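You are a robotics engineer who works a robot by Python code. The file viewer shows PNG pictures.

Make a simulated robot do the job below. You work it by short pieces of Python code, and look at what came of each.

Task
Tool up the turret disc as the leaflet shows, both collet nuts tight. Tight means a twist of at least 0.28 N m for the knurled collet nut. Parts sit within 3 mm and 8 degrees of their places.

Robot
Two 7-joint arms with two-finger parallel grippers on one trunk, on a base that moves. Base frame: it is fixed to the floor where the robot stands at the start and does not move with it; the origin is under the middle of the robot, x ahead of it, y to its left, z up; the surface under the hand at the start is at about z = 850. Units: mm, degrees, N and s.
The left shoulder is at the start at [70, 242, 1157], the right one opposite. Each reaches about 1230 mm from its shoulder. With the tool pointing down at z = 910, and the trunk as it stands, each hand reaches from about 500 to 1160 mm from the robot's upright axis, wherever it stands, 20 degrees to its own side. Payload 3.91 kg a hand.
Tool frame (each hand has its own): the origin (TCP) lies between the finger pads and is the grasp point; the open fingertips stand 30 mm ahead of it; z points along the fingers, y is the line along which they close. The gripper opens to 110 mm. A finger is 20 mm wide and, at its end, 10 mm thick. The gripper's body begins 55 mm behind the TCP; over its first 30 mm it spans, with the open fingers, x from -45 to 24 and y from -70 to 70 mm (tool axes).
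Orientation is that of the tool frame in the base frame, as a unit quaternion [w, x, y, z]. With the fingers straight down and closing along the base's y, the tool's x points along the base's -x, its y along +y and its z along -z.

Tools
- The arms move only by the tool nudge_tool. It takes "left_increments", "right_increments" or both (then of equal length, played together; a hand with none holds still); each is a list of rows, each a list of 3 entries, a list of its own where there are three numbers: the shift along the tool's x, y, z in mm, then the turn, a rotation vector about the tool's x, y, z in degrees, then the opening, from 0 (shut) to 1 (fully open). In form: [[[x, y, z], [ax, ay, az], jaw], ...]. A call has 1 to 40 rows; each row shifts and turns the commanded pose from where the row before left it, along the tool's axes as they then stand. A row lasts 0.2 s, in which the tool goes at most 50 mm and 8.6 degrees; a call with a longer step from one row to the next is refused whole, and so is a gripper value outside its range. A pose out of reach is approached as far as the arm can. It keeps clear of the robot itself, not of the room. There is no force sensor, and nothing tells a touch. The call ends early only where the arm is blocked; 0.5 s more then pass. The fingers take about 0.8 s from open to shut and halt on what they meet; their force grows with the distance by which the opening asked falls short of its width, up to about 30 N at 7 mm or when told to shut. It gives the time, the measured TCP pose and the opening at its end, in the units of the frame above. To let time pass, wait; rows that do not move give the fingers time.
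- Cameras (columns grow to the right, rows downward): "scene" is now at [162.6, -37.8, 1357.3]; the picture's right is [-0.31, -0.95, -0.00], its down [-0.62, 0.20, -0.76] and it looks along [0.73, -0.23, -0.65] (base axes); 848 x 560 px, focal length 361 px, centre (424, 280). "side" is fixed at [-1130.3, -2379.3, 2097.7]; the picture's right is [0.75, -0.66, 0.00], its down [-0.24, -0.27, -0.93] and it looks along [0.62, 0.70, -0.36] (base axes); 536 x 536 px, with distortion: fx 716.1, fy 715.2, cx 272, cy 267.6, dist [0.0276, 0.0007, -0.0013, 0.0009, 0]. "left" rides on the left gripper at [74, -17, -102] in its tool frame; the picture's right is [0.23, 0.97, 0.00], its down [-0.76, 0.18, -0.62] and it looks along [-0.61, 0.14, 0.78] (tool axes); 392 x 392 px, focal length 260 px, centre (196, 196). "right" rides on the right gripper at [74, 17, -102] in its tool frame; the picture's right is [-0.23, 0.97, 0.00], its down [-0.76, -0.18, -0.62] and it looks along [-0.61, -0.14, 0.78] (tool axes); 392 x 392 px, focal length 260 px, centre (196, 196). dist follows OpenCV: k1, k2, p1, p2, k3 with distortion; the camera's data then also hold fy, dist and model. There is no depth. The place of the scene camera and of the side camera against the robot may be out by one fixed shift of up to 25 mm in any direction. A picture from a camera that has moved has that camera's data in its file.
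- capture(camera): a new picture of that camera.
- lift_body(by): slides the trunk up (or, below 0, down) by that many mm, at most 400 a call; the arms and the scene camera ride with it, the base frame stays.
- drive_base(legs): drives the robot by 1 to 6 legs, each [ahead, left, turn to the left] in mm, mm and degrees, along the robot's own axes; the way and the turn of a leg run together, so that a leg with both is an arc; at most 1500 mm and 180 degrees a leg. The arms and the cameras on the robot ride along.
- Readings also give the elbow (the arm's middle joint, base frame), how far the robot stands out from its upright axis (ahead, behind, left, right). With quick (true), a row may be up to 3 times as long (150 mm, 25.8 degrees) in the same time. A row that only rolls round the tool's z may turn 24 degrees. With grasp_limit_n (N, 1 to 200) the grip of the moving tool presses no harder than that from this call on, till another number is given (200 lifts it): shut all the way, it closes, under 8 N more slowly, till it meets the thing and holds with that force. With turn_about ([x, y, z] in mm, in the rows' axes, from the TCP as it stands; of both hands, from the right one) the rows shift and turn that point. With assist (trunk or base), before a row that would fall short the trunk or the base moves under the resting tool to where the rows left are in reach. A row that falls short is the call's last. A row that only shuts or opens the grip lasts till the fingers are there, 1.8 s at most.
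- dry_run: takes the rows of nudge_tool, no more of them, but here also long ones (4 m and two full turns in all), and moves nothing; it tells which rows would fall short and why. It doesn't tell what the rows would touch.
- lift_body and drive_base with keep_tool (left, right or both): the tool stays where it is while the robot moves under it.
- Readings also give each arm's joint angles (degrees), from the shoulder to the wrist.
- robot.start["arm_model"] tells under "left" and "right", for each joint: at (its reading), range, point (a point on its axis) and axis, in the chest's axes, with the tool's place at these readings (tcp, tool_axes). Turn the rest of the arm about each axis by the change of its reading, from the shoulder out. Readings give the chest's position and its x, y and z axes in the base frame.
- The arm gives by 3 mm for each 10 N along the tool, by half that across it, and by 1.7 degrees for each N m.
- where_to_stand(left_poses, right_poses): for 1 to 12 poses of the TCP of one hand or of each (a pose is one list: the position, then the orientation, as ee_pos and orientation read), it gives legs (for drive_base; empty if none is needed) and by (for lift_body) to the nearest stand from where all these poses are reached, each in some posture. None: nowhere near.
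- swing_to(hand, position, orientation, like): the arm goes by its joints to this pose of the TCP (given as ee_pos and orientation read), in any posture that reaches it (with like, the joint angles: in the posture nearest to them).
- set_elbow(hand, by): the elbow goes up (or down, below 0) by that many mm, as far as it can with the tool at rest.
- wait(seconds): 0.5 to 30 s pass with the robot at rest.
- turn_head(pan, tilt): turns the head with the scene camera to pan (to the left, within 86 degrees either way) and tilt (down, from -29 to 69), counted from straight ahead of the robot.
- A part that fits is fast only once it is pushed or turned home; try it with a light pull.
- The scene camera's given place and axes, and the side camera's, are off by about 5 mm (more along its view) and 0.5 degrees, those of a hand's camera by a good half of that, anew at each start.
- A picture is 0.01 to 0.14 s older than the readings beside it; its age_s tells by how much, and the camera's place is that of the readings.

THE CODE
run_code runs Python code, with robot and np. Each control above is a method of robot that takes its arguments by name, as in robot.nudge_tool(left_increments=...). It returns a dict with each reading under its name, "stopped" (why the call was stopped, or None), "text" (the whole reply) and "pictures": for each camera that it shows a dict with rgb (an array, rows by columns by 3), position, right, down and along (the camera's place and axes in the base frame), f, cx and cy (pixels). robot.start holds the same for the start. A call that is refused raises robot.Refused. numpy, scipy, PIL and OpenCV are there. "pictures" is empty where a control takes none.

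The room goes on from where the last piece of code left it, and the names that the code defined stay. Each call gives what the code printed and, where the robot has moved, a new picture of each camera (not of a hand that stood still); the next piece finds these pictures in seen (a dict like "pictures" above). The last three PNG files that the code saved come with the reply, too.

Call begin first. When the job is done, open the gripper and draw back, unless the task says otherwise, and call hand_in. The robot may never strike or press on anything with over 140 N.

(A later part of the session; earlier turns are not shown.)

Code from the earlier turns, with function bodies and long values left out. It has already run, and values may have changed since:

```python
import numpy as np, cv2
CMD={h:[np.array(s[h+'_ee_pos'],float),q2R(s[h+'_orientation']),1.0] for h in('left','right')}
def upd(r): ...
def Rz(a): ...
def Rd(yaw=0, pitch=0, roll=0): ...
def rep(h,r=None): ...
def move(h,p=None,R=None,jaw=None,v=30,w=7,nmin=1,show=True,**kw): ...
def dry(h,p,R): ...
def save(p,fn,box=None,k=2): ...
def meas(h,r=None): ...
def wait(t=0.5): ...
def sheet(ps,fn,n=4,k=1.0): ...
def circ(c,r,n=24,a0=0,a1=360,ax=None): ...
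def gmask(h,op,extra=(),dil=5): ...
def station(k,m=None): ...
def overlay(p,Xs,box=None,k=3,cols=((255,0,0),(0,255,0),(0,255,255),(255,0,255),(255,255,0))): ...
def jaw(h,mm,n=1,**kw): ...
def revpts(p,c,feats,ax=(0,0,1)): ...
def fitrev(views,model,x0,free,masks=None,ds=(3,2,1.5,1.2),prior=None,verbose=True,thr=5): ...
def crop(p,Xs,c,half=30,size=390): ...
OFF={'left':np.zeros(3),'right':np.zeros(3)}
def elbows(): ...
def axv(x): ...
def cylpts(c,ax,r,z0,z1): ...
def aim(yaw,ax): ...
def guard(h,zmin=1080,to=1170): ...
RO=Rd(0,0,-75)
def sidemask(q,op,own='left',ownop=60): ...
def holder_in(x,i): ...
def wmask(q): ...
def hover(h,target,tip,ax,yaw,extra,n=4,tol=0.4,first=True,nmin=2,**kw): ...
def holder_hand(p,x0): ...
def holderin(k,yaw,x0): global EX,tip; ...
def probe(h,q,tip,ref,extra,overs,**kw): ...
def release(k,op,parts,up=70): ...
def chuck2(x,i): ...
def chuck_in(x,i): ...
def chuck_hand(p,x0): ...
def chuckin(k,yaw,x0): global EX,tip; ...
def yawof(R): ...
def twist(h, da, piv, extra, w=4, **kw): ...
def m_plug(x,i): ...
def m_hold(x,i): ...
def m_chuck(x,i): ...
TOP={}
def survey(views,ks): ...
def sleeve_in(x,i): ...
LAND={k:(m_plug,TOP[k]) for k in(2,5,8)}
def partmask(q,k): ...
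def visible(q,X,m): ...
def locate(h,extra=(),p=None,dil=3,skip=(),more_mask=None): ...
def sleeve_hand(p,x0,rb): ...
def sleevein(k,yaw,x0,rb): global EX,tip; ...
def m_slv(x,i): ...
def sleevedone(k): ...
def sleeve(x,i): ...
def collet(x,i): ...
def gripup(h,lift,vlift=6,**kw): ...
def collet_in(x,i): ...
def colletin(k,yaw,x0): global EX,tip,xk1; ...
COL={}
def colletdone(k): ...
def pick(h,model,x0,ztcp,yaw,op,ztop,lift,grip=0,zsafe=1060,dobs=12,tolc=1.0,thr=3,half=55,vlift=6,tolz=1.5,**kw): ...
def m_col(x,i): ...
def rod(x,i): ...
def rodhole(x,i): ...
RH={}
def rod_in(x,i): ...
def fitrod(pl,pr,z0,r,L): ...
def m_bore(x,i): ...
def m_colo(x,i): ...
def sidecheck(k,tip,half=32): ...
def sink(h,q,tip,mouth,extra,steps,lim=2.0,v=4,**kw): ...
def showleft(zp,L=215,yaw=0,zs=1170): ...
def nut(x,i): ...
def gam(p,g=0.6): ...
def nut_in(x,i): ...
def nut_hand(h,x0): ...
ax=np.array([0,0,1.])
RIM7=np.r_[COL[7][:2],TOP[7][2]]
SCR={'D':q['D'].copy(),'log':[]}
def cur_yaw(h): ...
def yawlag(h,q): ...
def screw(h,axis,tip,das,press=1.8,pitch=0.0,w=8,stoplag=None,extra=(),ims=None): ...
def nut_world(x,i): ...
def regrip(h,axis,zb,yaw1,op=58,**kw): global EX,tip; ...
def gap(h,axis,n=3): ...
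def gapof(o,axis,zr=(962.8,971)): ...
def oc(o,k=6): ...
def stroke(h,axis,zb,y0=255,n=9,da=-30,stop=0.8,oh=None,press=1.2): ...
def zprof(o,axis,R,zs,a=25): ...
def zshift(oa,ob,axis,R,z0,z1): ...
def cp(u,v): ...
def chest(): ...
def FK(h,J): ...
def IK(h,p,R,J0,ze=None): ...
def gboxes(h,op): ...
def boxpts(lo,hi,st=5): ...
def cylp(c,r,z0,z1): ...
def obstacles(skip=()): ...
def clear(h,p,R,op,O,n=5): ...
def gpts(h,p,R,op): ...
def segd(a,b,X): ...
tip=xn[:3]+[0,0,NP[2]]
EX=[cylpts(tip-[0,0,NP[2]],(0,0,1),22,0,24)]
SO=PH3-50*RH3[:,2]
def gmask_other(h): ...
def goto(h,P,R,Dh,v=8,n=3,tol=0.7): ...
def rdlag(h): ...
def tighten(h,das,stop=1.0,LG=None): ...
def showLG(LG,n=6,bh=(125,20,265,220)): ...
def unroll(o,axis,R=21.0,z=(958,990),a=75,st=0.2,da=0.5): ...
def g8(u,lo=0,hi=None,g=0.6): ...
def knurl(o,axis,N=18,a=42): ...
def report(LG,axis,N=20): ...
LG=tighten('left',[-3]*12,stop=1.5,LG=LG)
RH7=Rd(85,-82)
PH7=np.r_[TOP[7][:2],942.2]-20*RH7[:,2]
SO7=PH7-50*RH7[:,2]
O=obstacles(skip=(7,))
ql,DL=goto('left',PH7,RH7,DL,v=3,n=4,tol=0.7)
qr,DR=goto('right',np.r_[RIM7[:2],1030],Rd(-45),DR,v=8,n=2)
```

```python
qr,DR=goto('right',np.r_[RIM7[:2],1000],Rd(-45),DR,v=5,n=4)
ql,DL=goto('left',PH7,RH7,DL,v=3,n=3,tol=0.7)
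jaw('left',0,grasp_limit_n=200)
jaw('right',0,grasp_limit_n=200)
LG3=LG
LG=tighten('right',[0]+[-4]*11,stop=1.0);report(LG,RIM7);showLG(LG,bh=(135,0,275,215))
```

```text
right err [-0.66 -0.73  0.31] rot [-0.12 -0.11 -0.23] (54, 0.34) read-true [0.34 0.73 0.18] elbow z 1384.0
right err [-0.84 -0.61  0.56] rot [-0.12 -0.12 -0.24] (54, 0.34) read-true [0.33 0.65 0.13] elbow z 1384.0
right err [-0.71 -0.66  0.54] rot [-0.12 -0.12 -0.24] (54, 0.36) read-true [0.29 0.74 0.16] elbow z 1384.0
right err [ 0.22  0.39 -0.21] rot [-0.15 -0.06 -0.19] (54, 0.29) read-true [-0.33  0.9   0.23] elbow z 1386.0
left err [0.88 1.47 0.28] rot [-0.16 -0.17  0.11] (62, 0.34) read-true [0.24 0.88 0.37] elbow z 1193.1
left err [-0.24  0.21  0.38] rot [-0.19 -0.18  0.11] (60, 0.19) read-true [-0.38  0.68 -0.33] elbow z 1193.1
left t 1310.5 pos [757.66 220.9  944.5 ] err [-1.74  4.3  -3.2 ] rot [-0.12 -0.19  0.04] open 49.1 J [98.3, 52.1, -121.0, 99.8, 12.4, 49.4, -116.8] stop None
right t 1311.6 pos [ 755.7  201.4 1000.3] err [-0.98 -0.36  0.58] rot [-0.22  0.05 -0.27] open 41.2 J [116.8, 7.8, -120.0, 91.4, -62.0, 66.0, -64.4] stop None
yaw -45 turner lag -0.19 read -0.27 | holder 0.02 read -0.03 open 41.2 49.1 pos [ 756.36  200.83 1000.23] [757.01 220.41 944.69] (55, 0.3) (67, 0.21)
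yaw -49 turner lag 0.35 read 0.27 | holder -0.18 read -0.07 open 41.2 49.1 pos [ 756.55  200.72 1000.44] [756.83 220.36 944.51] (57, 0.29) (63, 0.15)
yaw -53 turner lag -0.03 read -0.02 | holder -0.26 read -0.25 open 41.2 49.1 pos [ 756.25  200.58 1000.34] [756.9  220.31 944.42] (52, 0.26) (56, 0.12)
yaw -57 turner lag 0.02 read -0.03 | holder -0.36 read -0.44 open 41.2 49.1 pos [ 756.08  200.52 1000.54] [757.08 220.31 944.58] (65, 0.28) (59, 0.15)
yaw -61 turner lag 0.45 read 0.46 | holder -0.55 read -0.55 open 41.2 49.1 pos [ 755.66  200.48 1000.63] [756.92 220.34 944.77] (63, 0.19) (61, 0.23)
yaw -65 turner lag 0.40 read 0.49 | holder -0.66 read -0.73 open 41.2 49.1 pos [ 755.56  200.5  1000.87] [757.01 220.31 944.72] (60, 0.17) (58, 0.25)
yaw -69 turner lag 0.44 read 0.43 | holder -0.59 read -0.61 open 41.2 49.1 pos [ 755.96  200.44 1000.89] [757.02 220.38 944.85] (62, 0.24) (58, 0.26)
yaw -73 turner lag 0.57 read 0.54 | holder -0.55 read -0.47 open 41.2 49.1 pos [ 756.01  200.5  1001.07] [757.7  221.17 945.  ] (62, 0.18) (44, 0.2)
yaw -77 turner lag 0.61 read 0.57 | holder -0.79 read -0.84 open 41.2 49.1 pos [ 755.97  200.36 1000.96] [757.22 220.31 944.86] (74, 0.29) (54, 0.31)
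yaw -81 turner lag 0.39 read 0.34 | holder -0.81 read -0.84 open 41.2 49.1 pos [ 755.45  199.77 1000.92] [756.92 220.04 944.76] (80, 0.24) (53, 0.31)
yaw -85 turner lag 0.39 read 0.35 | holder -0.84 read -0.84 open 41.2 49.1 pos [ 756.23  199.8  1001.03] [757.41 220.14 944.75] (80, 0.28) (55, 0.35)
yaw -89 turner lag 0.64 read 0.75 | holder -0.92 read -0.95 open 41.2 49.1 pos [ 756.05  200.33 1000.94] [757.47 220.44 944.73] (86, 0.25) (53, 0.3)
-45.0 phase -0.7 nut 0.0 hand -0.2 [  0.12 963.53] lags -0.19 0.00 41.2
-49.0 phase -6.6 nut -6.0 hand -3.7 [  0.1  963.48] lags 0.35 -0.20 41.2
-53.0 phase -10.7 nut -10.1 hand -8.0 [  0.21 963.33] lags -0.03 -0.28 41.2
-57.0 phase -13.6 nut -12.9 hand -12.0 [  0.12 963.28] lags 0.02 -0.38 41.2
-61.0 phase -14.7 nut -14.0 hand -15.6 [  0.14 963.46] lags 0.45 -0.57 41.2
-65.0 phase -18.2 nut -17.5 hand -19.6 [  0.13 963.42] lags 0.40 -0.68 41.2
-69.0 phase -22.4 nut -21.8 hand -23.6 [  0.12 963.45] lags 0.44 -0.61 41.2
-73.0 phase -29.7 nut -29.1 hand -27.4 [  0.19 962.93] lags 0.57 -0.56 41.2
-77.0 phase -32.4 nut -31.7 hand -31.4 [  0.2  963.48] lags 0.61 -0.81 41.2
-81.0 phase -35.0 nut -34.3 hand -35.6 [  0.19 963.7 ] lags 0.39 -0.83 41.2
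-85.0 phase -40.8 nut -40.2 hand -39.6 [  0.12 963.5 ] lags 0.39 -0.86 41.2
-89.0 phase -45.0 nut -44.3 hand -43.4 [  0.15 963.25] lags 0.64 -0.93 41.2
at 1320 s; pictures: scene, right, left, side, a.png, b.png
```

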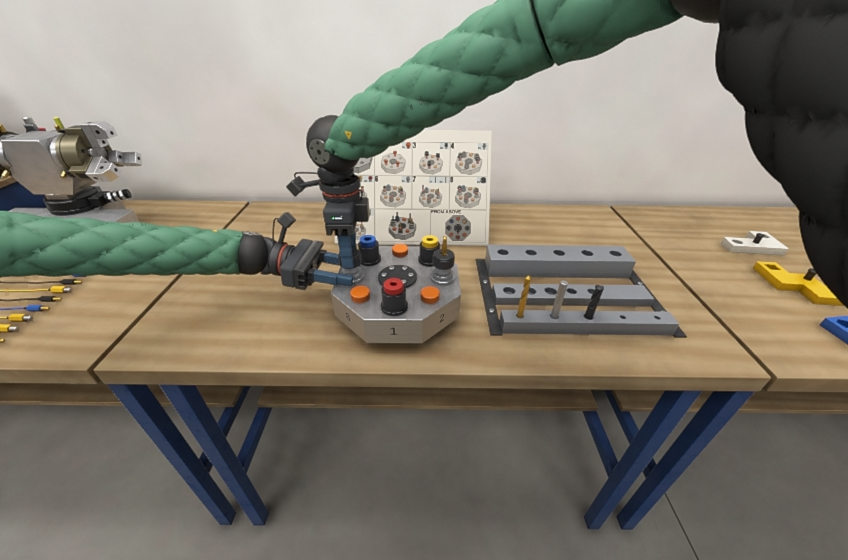

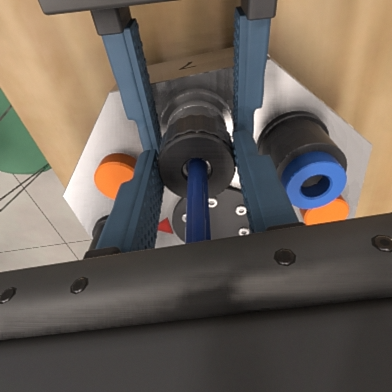

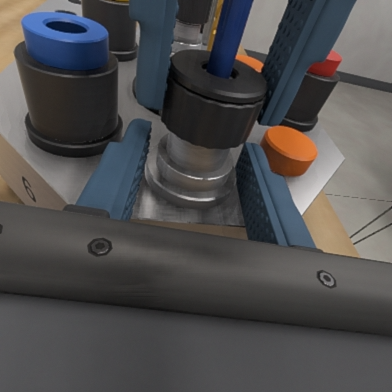

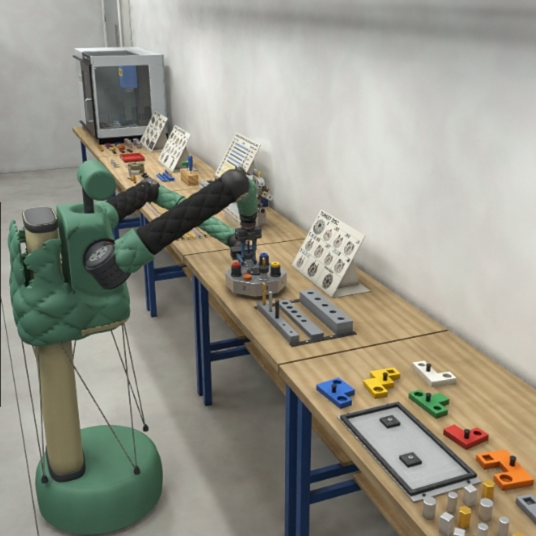

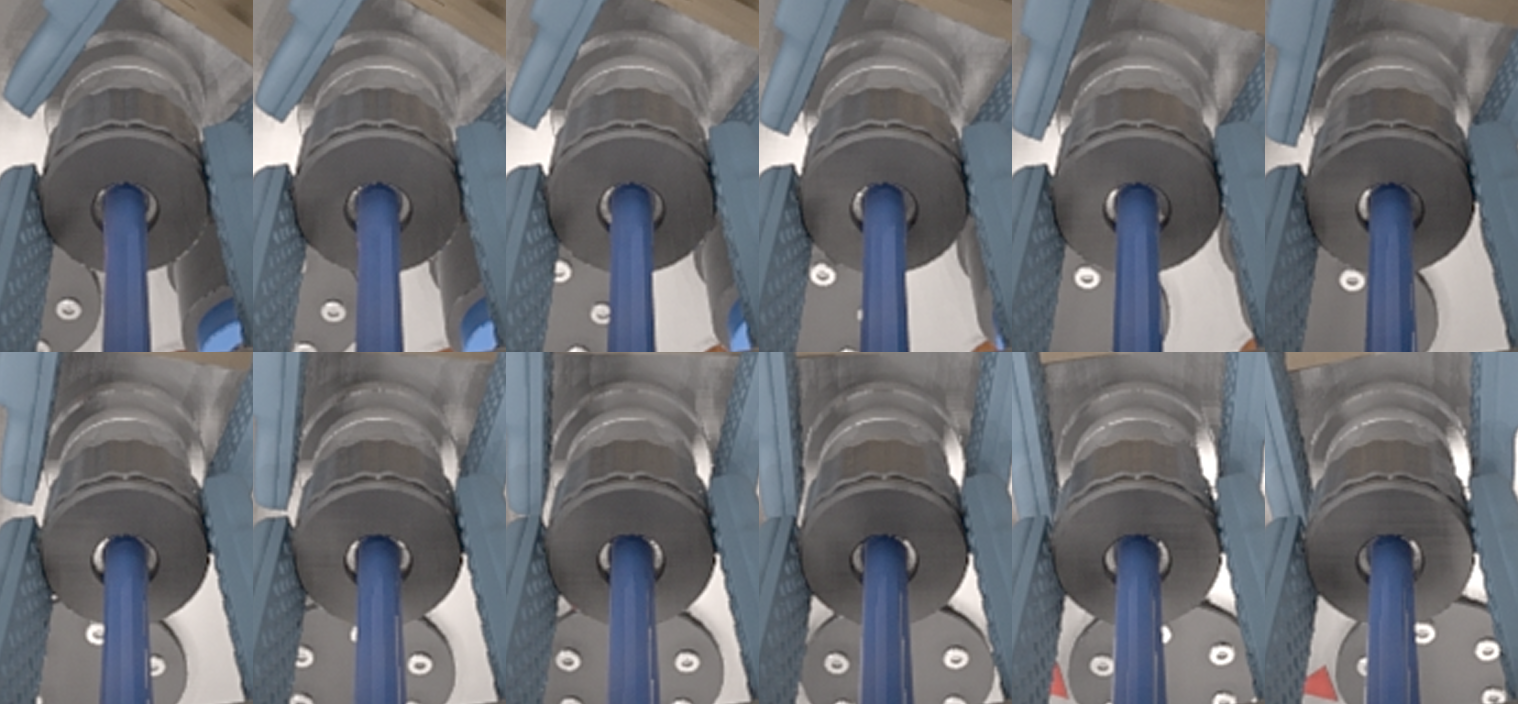

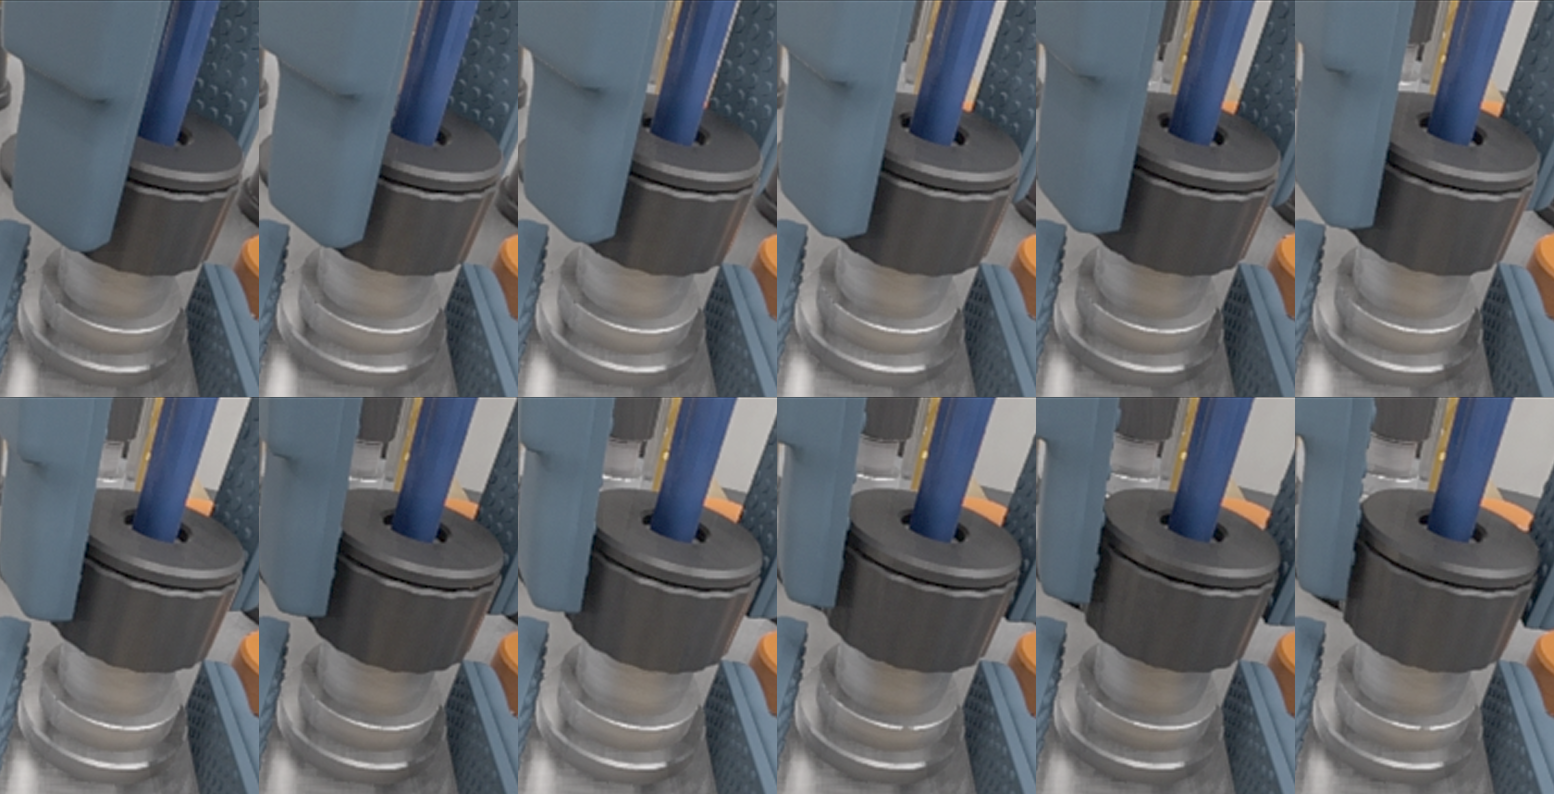

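```python
LG=tighten('right',[-3]*4,stop=0.95,LG=LG);report(LG[-5:],RIM7)
move('right',None,Rz(1.0)@CMD['right'][1],w=2,show=False);SCR['yaw']+=1
jaw('right',54,show=False)
qr=locate('right',EX,more_mask=gmask_other('right'));ql=locate('left',more_mask=gmask_other('left'))
print('unloaded lags',yawlag('right',qr),yawlag('left',ql),'knurl',knurl(ql,RIM7,20),knurl(LG[-1][2],RIM7,20))
move('right',CMD['right'][0]+[0,0,30],v=6,show=False);move('right',CMD['right'][0]+[0,0,65],v=12,show=False)
ql2=locate('left',more_mask=gmask_other('left'))
sheet([overlay(gam(o),[],(130,0,280,220),2.5) for o in (LG[0][2],LG[11][2],LG[-1][2],ql2)],'a.png',n=4)
```

```text
yaw -92 turner lag 0.95 read 1.05 | holder -0.80 read -0.73 open 41.2 49.1 pos [ 755.86  200.32 1000.81] [757.28 220.43 944.89] (85, 0.22) (53, 0.25)
stiff
-77.0 phase 3.6 nut 0.0 hand 0.6 [  0.2  963.48] lags 0.61 0.00 41.2
-81.0 phase 1.0 nut -2.6 hand -3.6 [  0.19 963.7 ] lags 0.39 -0.02 41.2
-85.0 phase -4.8 nut -8.4 hand -7.6 [  0.12 963.5 ] lags 0.39 -0.05 41.2
-89.0 phase -9.0 nut -12.6 hand -11.4 [  0.15 963.25] lags 0.64 -0.12 41.2
-92.0 phase -10.9 nut -14.4 hand -14.0 [  0.2  963.41] lags 0.95 -0.00 41.2
unloaded lags [ 0.03  0.09 -0.45] [-0.22 -0.14 -0.07] knurl (np.float64(6.370408043726227), np.float64(0.21485682865955136), np.float64(963.5644042456566)) (np.float64(7.133822102392051), np.float64(0.19775341717082007), np.float64(963.4137643285445))
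at 1325 s; pictures: scene, right, side, a.png
```

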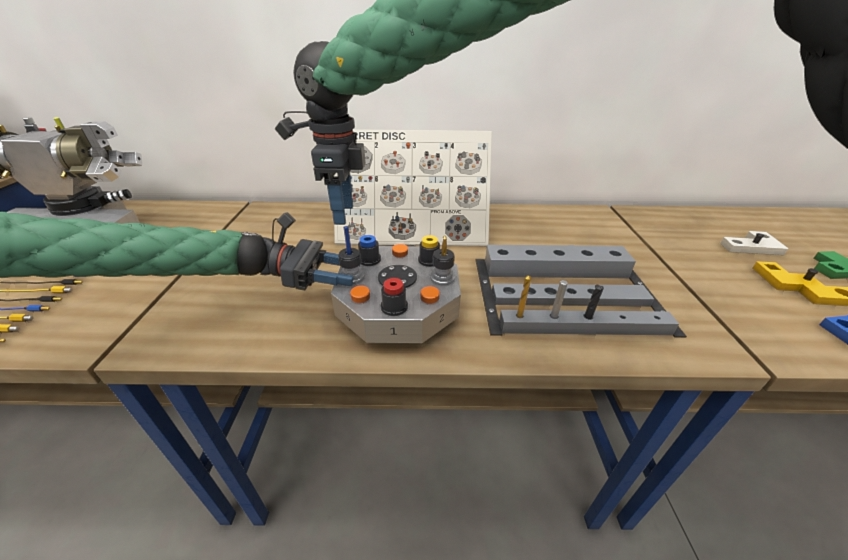

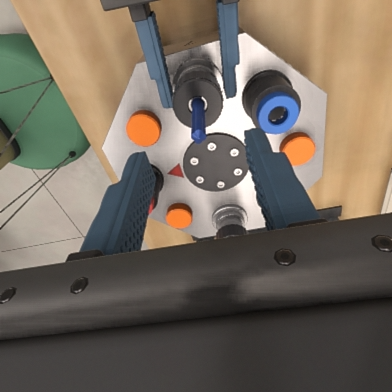

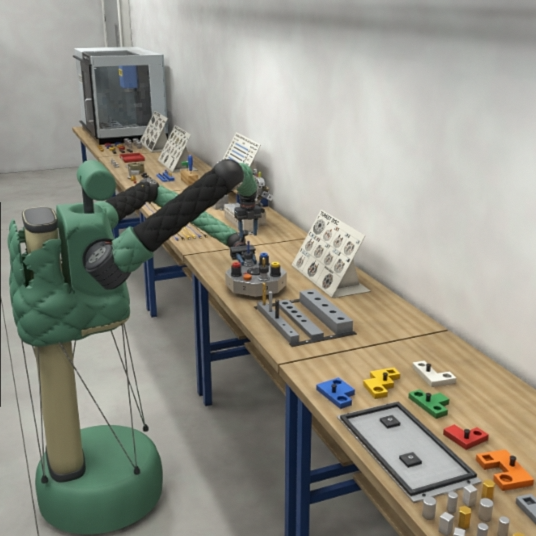

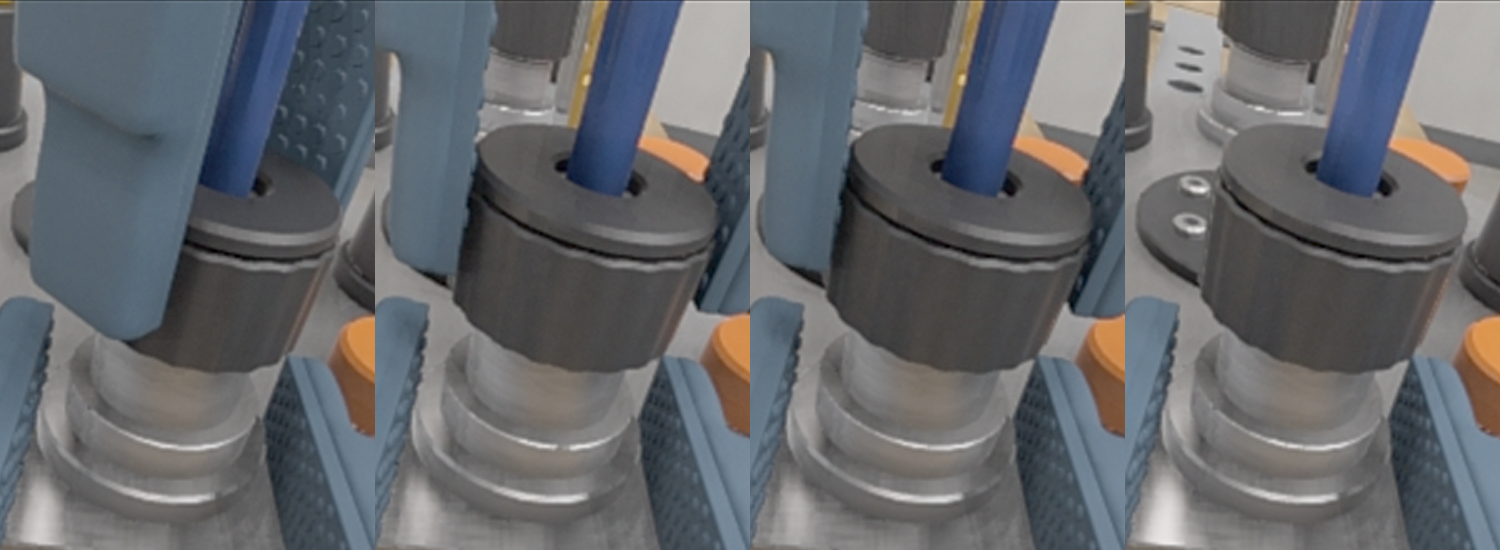

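```python
jaw('left',60,show=False)
move('left',CMD['left'][0]+[0,0,2.5],v=3,show=False)
move('left',SO7+[0,0,3]-DL,v=8,show=False)
move('left',SO7+[0,60,180]-DL,v=18);print(elbows())
print(RH);print(LAND);print(TOP)
```

```text
left t 1330.6 pos [ 762.62  330.6  1130.1 ] err [-1.22  4.77 -4.36] rot [-0.25 -0.09  0.04] open 60.0 J [115.2, 60.6, -122.8, 98.8, 8.1, 60.4, -99.9] stop None
[array([ 338.83,  755.68, 1262.  ]), array([ 514.28, -215.51, 1462.  ])]
{'tap': array([ 696.2 , -406.85,  882.09,    4.59,   50.  ,    6.54]), 'spot': array([ 695.95, -338.76,  882.39,    4.73,   25.  ,    6.54]), 'mill': array([ 695.94, -270.82,  882.6 ,    7.75,   25.  ,    9.58]), 'ream': array([ 696.24, -202.92,  881.51,    6.8 ,   50.  ,    8.21]), 'drill': array([ 696.39, -135.13,  881.92,    6.18,   25.  ,    7.58])}
{1: (<function m_slv at 0x7fe99aae6ac0>, array([663.9 , 108.98, 982.38])), 4: (<function m_slv at 0x7fe99aae6ac0>, array([820.77,  43.88, 982.22])), 6: (<function m_slv at 0x7fe99aae6ac0>, array([820.87, 173.83, 982.26]))}
{2: array([691.66,  44.46, 944.21]), 5: array([846.33, 109.07, 944.52]), 8: array([691.3 , 173.89, 944.4 ]), 1: array([663.9 , 108.98, 970.18]), 4: array([820.77,  43.88, 970.02]), 6: array([820.87, 173.83, 970.06]), 3: array([755.98,  17.4 , 972.06]), 7: array([755.74, 200.44, 972.16])}
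at 1331 s; pictures: scene, left, side
```

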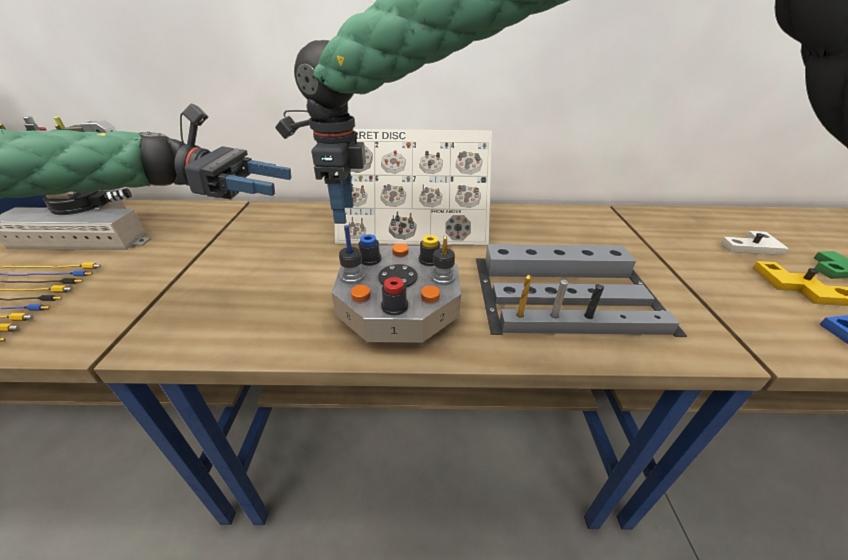

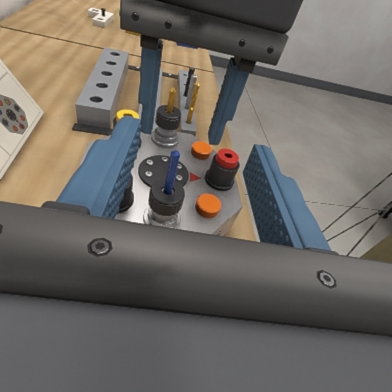

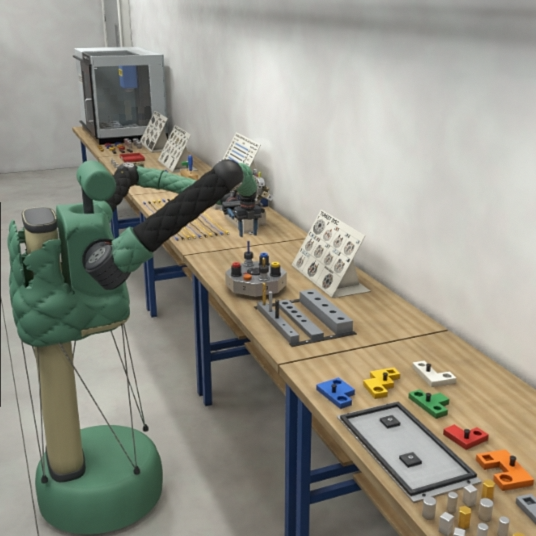

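```python
move('left',[780,400,1190],v=25,show=False)
print(dry('left',[780,400,1190],RO))
move('left',[780,400,1190],RO,jaw=1.0,v=25);print(elbows())
move('right',CMD['right'][0]+[0,0,25],jaw=40/110,v=20,show=False)
upd(robot.set_elbow(hand='right',by=-130.));rep('right');print(elbows())
BORE={};BV={}
for k,rb,yaws in((6,7.9,(-45,-225)),(4,6.9,(-135,35)),(1,5.9,(-90,-260))):
    V=[];c=LAND[k][1]
    move('right',np.r_[c[:2],1120]-DR,v=30,show=False)
    for y in yaws:
        y0=yawof('right') if False else None
        # turn in pieces so that the wrist keeps its winding
        while abs(y-SCR['yaw'])>1e-6:
            SCR['yaw']+=np.clip(y-SCR['yaw'],-120,120);move('right',None,Rd(SCR['yaw']),w=15,show=False)
        move('right',np.r_[c[:2],1050]-DR,v=15,show=False);wait(0.5)
        q=locate('right',skip=(k,));V.append(q);DR=0.5*DR+0.5*(q['true'][0]-CMD['right'][0])
        x=fitrev([q],m_bore,np.r_[c,rb],[0,1,3],[gmask('right',q['open'],dil=2)],ds=(3,2,1.5),thr=3,verbose=False);print(k,y,x-np.r_[c,0],q['fit'])
    move('right',np.r_[c[:2],1120]-DR,v=20,show=False)
    x=fitrev(V,m_bore,np.r_[c,rb],[0,1,2,3],[gmask('right',q['open'],dil=2) for q in V],ds=(3,2,1.5),thr=3);BORE[k]=x;BV[k]=V
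    print(k,x,x[:3]-c)
sheet([crop(v,[revpts(v,*m_bore(BORE[k],0))[0]],BORE[k][:3],32,400) for i in(0,1) for k in (6,4,1) for v in [BV[k][i]]],'a.png',3)
```

```text
every row is in reach
left t 1335.7 pos [ 777.43  403.38 1186.4 ] err [-2.57  3.38 -3.6 ] rot [ 0.04 -0.18 -0.16] open 109.9 J [106.9, 66.4, -102.8, 94.6, -11.2, 64.1, -170.7] stop None
[array([ 307.32,  779.95, 1224.1 ]), array([ 513.76, -216.75, 1463.3 ])]
right t 1338.0 pos [ 755.29  201.05 1120.  ] err [-1.39 -0.71  0.28] rot [ 0.04  0.25 -0.36] open 40.2 J [110.9, 13.1, -99.4, 89.0, -69.9, 85.8, -15.1] stop None
[array([ 308.12,  779.16, 1219.8 ]), array([ 570.06, -272.77, 1341.6 ])]
6 -45 [-1.07  0.41  0.    8.25] (135, 0.19)
6 -225 [-1.25 -0.15  0.    8.56] (129, 0.18)
fit [819.76 173.89 981.65   8.39] n 32 of 32 mad 0.37
6 [819.76 173.89 981.65   8.39] [-1.12  0.06 -0.62]
4 -135 [-0.57  0.24  0.    7.15] (131, 0.27)
4 35 [-0.81 -0.16  0.    7.11] (116, 0.2)
fit [820.1   43.9  981.76   7.15] n 32 of 32 mad 0.23
4 [820.1   43.9  981.76   7.15] [-0.67  0.02 -0.46]
1 -90 [0.38 0.15 0.   6.31] (128, 0.17)
1 -260 [ 0.35 -0.8   0.    6.37] (140, 0.18)
fit [664.22 108.67 981.32   6.38] n 32 of 32 mad 0.16
1 [664.22 108.67 981.32   6.38] [ 0.32 -0.31 -1.06]
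at 1371 s; pictures: scene, right, left, side, a.png
```

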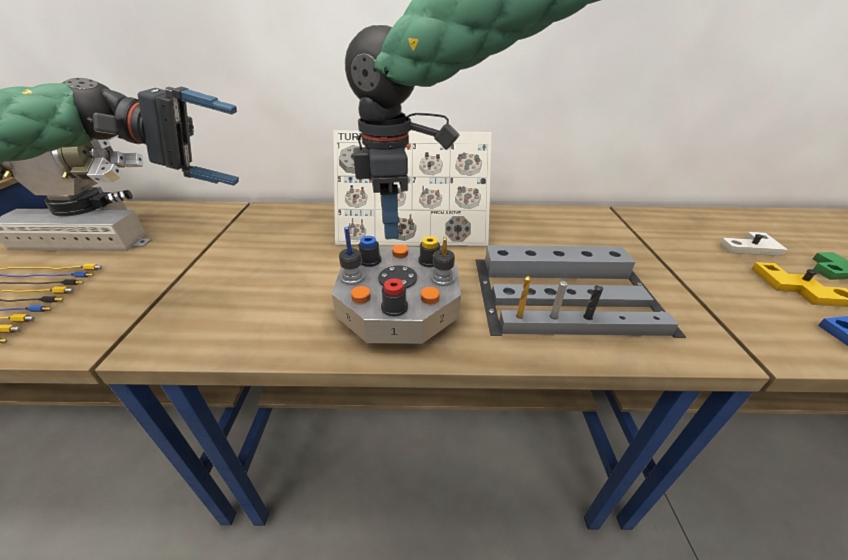

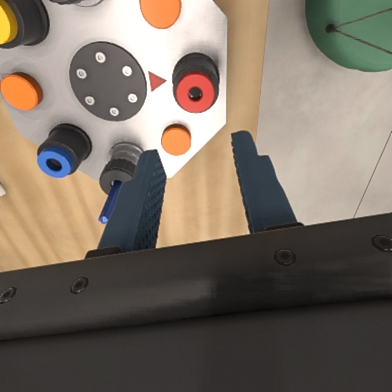

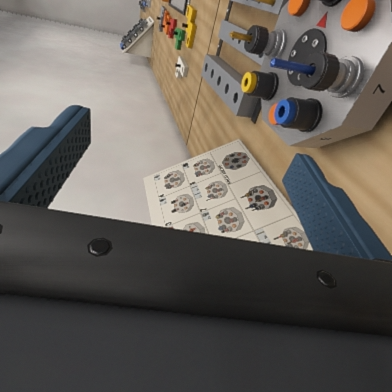

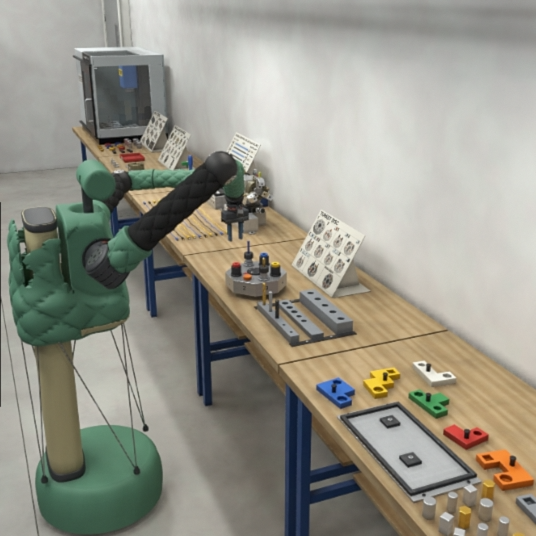

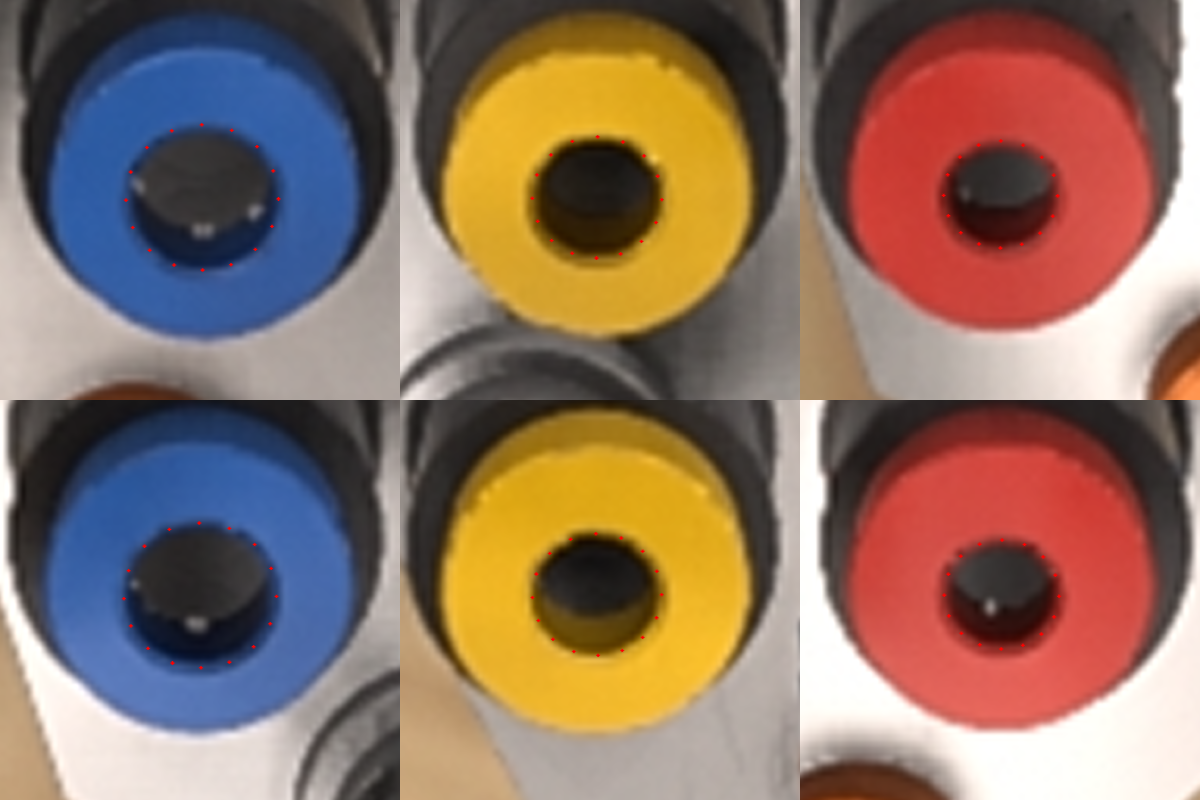

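```python
for k in BORE: LAND[k]=(m_slv,np.r_[BORE[k][:2],LAND[k][1][2]])
def yawto(h,y,w=15):
    while abs(y-SCR['yaw'])>1e-6:
        SCR['yaw']+=np.clip(y-SCR['yaw'],-120,120);move(h,None,Rd(SCR['yaw']),w=w,show=False)
move('right',CMD['right'][0]+[0,0,15],show=False);yawto('right',-90)
move('right',[696,-270.8,1135],v=30);print(elbows());OFF['right']=CMD['right'][0]-meas('right')[0]
g=pick('right',rodhole,RH['mill'],950,-90,40,955,60,zsafe=1130,half=70,tolc=0.9)
```

```text
right t 1378.2 pos [ 692.4  -271.47 1134.9 ] err [-3.6  -0.67 -0.1 ] rot [-0.07 -0.09 -0.54] open 40.2 J [116.8, 60.0, -103.8, 111.9, -74.6, 93.7, -38.9] stop None
[array([ 308.25,  781.85, 1221.1 ]), array([ 337.  , -636.25, 1287.1 ])]
 part [ 695.66 -271.48] tcp-part [-0.89 -0.17  0.94]
 gripped at [ 695.58 -270.66  950.54] open 15.4
 lift lag 0.2 open 15.4
 lift lag 0.5 open 15.4
at 1387 s; pictures: scene, right, side, a.png
```

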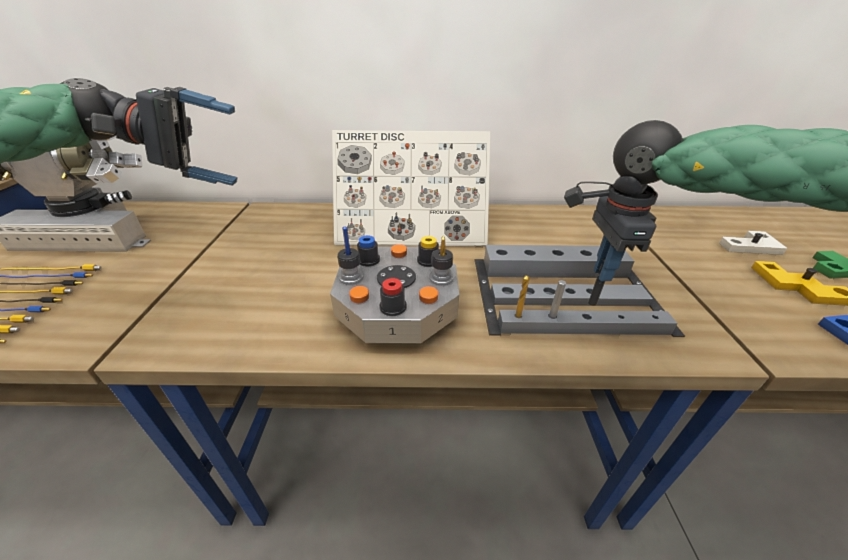

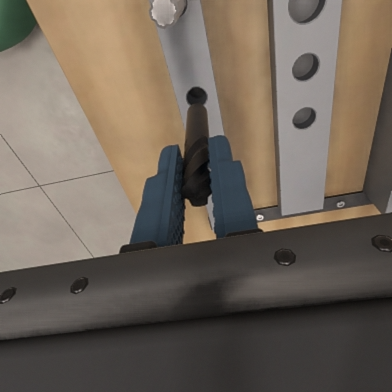

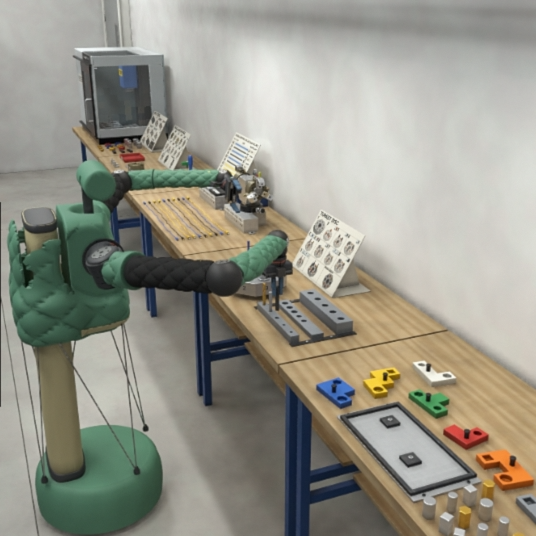

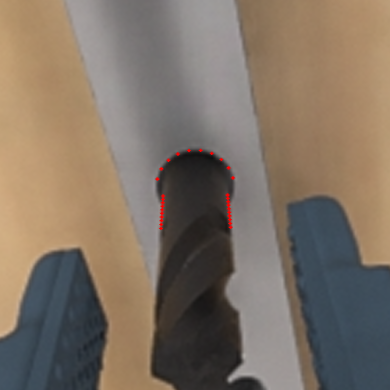

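```python
move('right',np.r_[CMD['right'][0][:2],1190],v=25,show=False)
pl,pr=showleft(62);SCR['yaw']=0.
xt=fitrod(pl,pr,g['T'][0][2]-854.5,7.75,45);print(elbows())
save(gam(pl),'a.png',k=2)
```

```text
rod [-0.55  0.12 96.43 -0.1   0.1   7.73 45.   -0.43  0.03  0.11] score 66.1
[array([ 407.05,  720.37, 1205.3 ]), array([ 545.7 , -358.04, 1352.3 ])]
at 1396 s; pictures: scene, right, left, side, c.png, a.png
```

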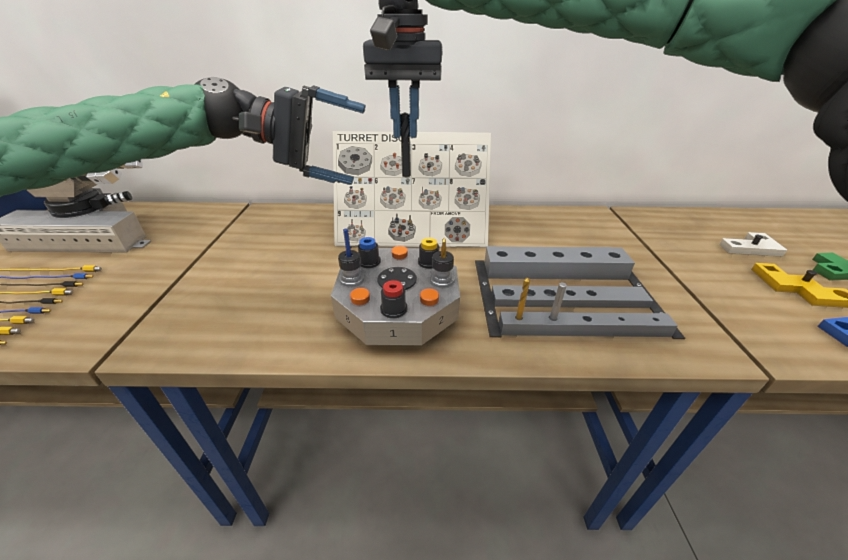

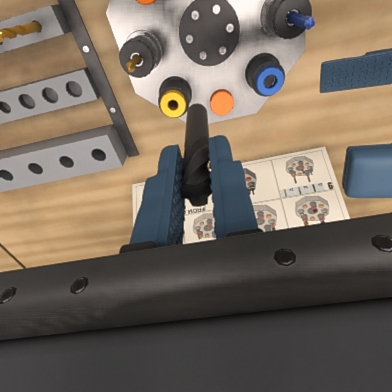

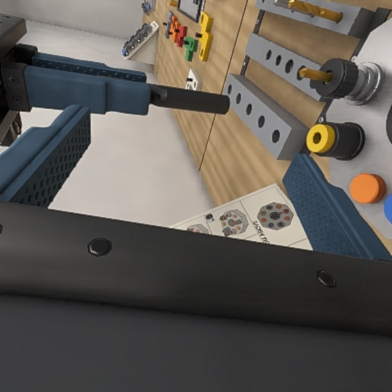

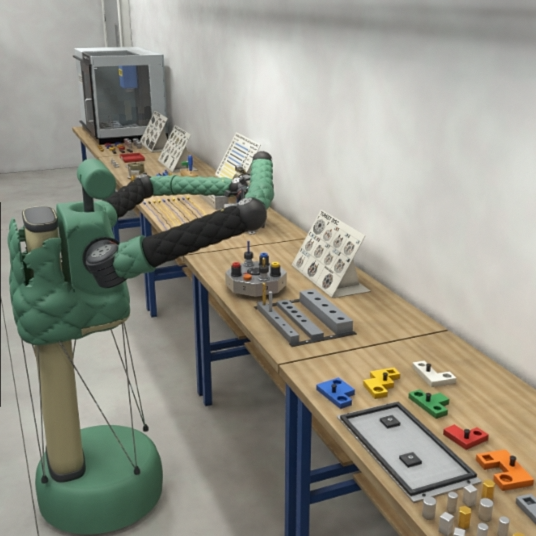

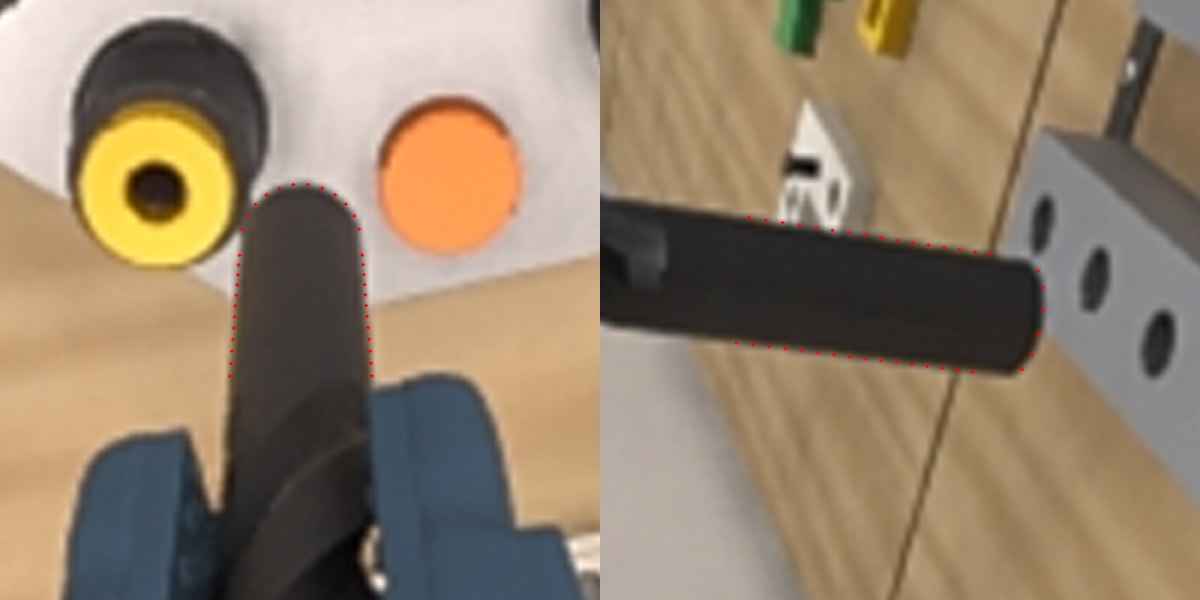

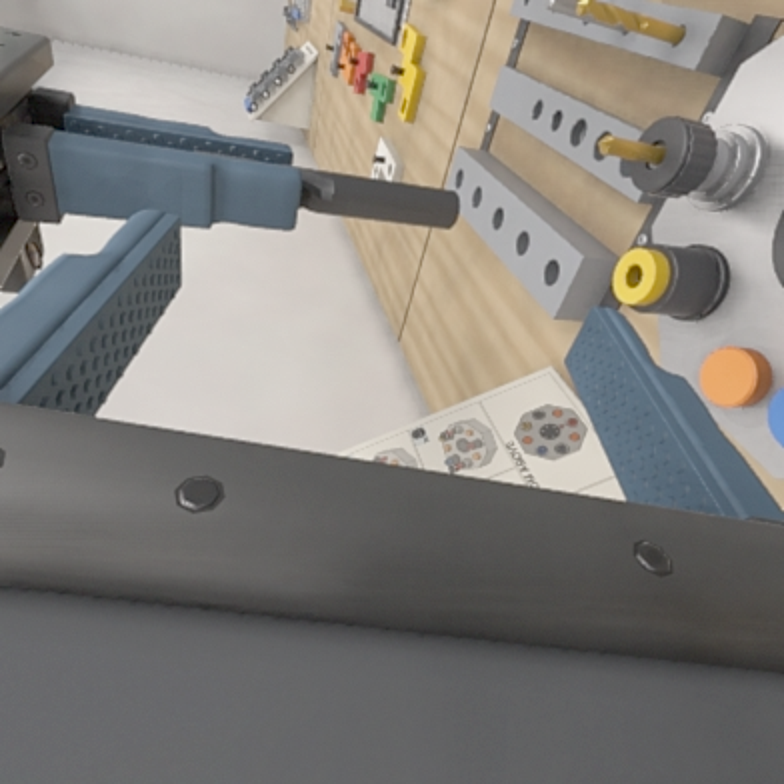

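```python
def prep(k,xt,yaw,r,ln):
    global tip,ax,EX,mouth
    tip=xt[:3].copy();ax=axv(xt);EX=[cylpts(tip,-ax,r+1,0,ln)];mouth=np.r_[BORE[k][:2],982.2]
    move('left',[780,400,1190],v=30,show=False)
    R=aim(yaw,ax);move('right',np.r_[mouth[:2],1085]-R@tip,R,v=25,show=False);SCR['yaw']=float(yaw)
    move('right',np.r_[mouth[:2],1010]-R@tip,R,v=15,show=False);wait(0.5)
    q=locate('right',EX,skip=(k,));OFF['right']=CMD['right'][0]-q['true'][0];print('OFF',OFF['right'],q['fit'],elbows())
    return hover('right',mouth+[0,0,3.5],tip,ax,yaw,EX,n=6,skip=(k,))
q=prep(6,xt,-45,7.75,102)
def look(q,k,fn='a.png'):
    t,R=q['true'];w=t+R@tip
    save(crop(q,[circ(mouth,BORE[k][3],20)[0],circ(w,xt[5],16)[0]],mouth,36,720),fn,k=1)
look(q,6)
```

```text
OFF [-0.01  2.06 -0.4 ] (132, 0.19) [array([ 312.62,  781.45, 1191.9 ]), array([ 576.78, -277.86, 1315.1 ])]
 tip err [-0.55 -0.7   0.71] tilt [-0.07  0.03 -0.54] (128, 0.19) read-true [-0.08 -0.15  0.83]
 tip err [-0.09  0.42  0.37] tilt [-0.17  0.03 -0.49] (129, 0.2) read-true [0.03 0.35 0.11]
 tip err [-0.07  0.42 -0.82] tilt [-0.16  0.02 -0.51] (128, 0.2) read-true [-0.28  0.03  0.3 ]
 tip err [-0.46 -0.32  0.02] tilt [-0.18  0.05 -0.5 ] (128, 0.18) read-true [0.19 0.58 0.71]
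 tip err [-0.37 -0.25 -1.1 ] tilt [-0.19  0.05 -0.5 ] (128, 0.19) read-true [0.74 0.5  0.83]
at 1405 s; pictures: scene, right, left, side, a.png
```

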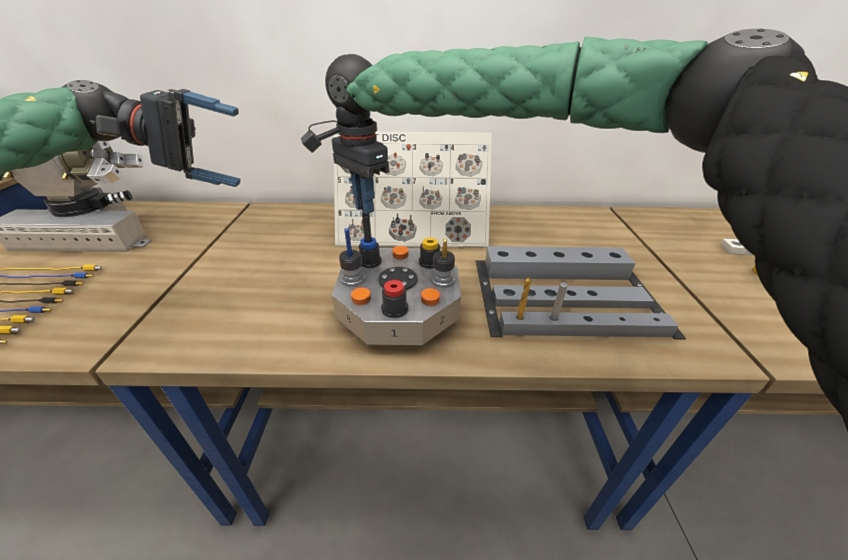

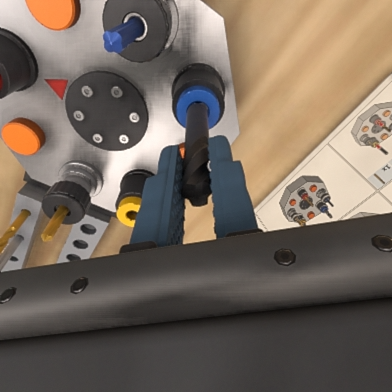

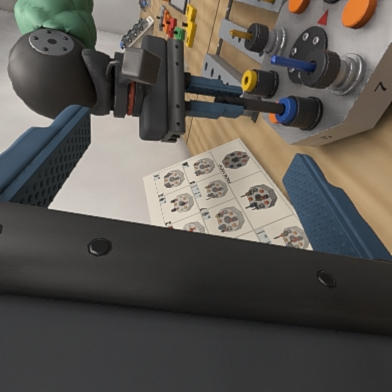

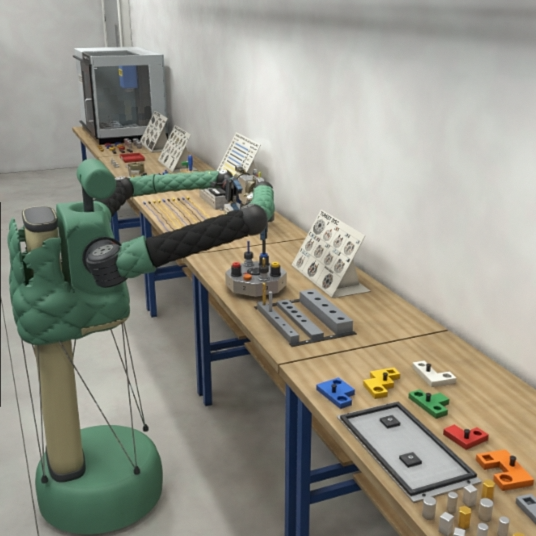

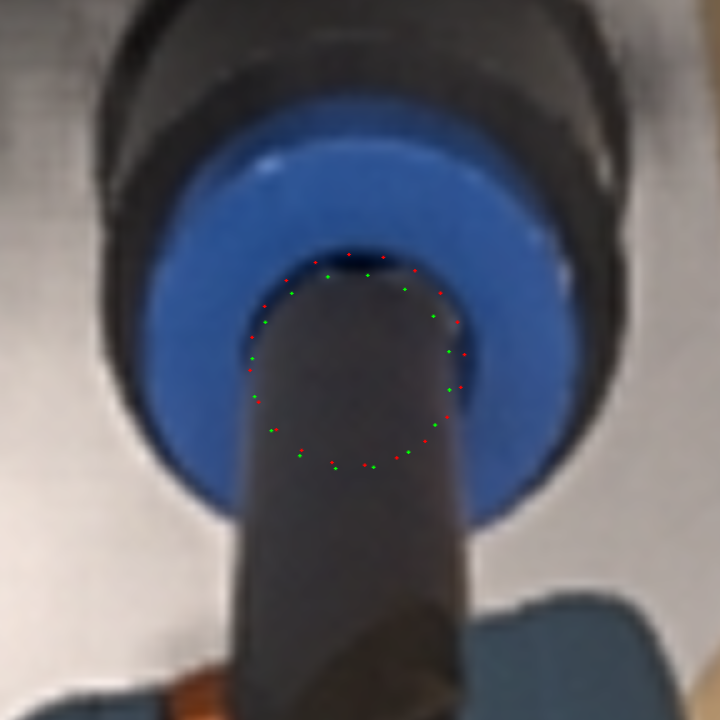

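```python
q=sink('right',q,tip,mouth,EX,[4,2,3,6,8,8,5,3,3,3,3,3,3,3,3],skip=(6,))
look(q,6)
```

```text
depth 0.5 off [ 0.12 -0.25] give [ 0.12 -0.25  0.43] 15.4 (128, 0.19)
 depth 4.0 off [ 0.36 -0.93] give [ 0.36 -0.93 -1.05] 15.4 (129, 0.2)
 depth 6.8 off [ 0.29 -0.89] give [ 0.29 -0.89 -0.94] 15.4 (130, 0.2)
 depth 12.8 off [ 0.37 -0.49] give [ 0.37 -0.49 -0.91] 15.4 (130, 0.18)
 depth 20.0 off [ 0.11 -0.29] give [ 0.11 -0.29 -0.13] 15.4 (128, 0.21)
 depth 27.0 off [ 0.1  -0.52] give [ 0.1  -0.52  0.89] 15.4 (126, 0.14)
 depth 32.9 off [ 0.14 -0.83] give [ 0.14 -0.83  0.02] 15.4 (123, 0.18)
 depth 36.2 off [ 0.32 -0.94] give [ 0.32 -0.94 -0.3 ] 15.4 (121, 0.16)
 depth 39.7 off [ 0.51 -0.91] give [ 0.51 -0.91 -0.79] 15.4 (122, 0.19)
 depth 42.9 off [0.72 0.24] give [ 0.72  0.24 -1.02] 15.4 (118, 0.16)
 depth 45.4 off [0.24 0.17] give [ 0.24  0.17 -0.48] 15.4 (120, 0.2)
 depth 46.0 off [ 0.03 -0.24] give [ 0.03 -0.24  1.86] 15.4 (120, 0.19)
 depth 46.1 off [ 0.02 -0.26] give [ 0.02 -0.26  4.83] 15.4 (120, 0.2)
 held back
at 1413 s; pictures: scene, right, side, a.png
```

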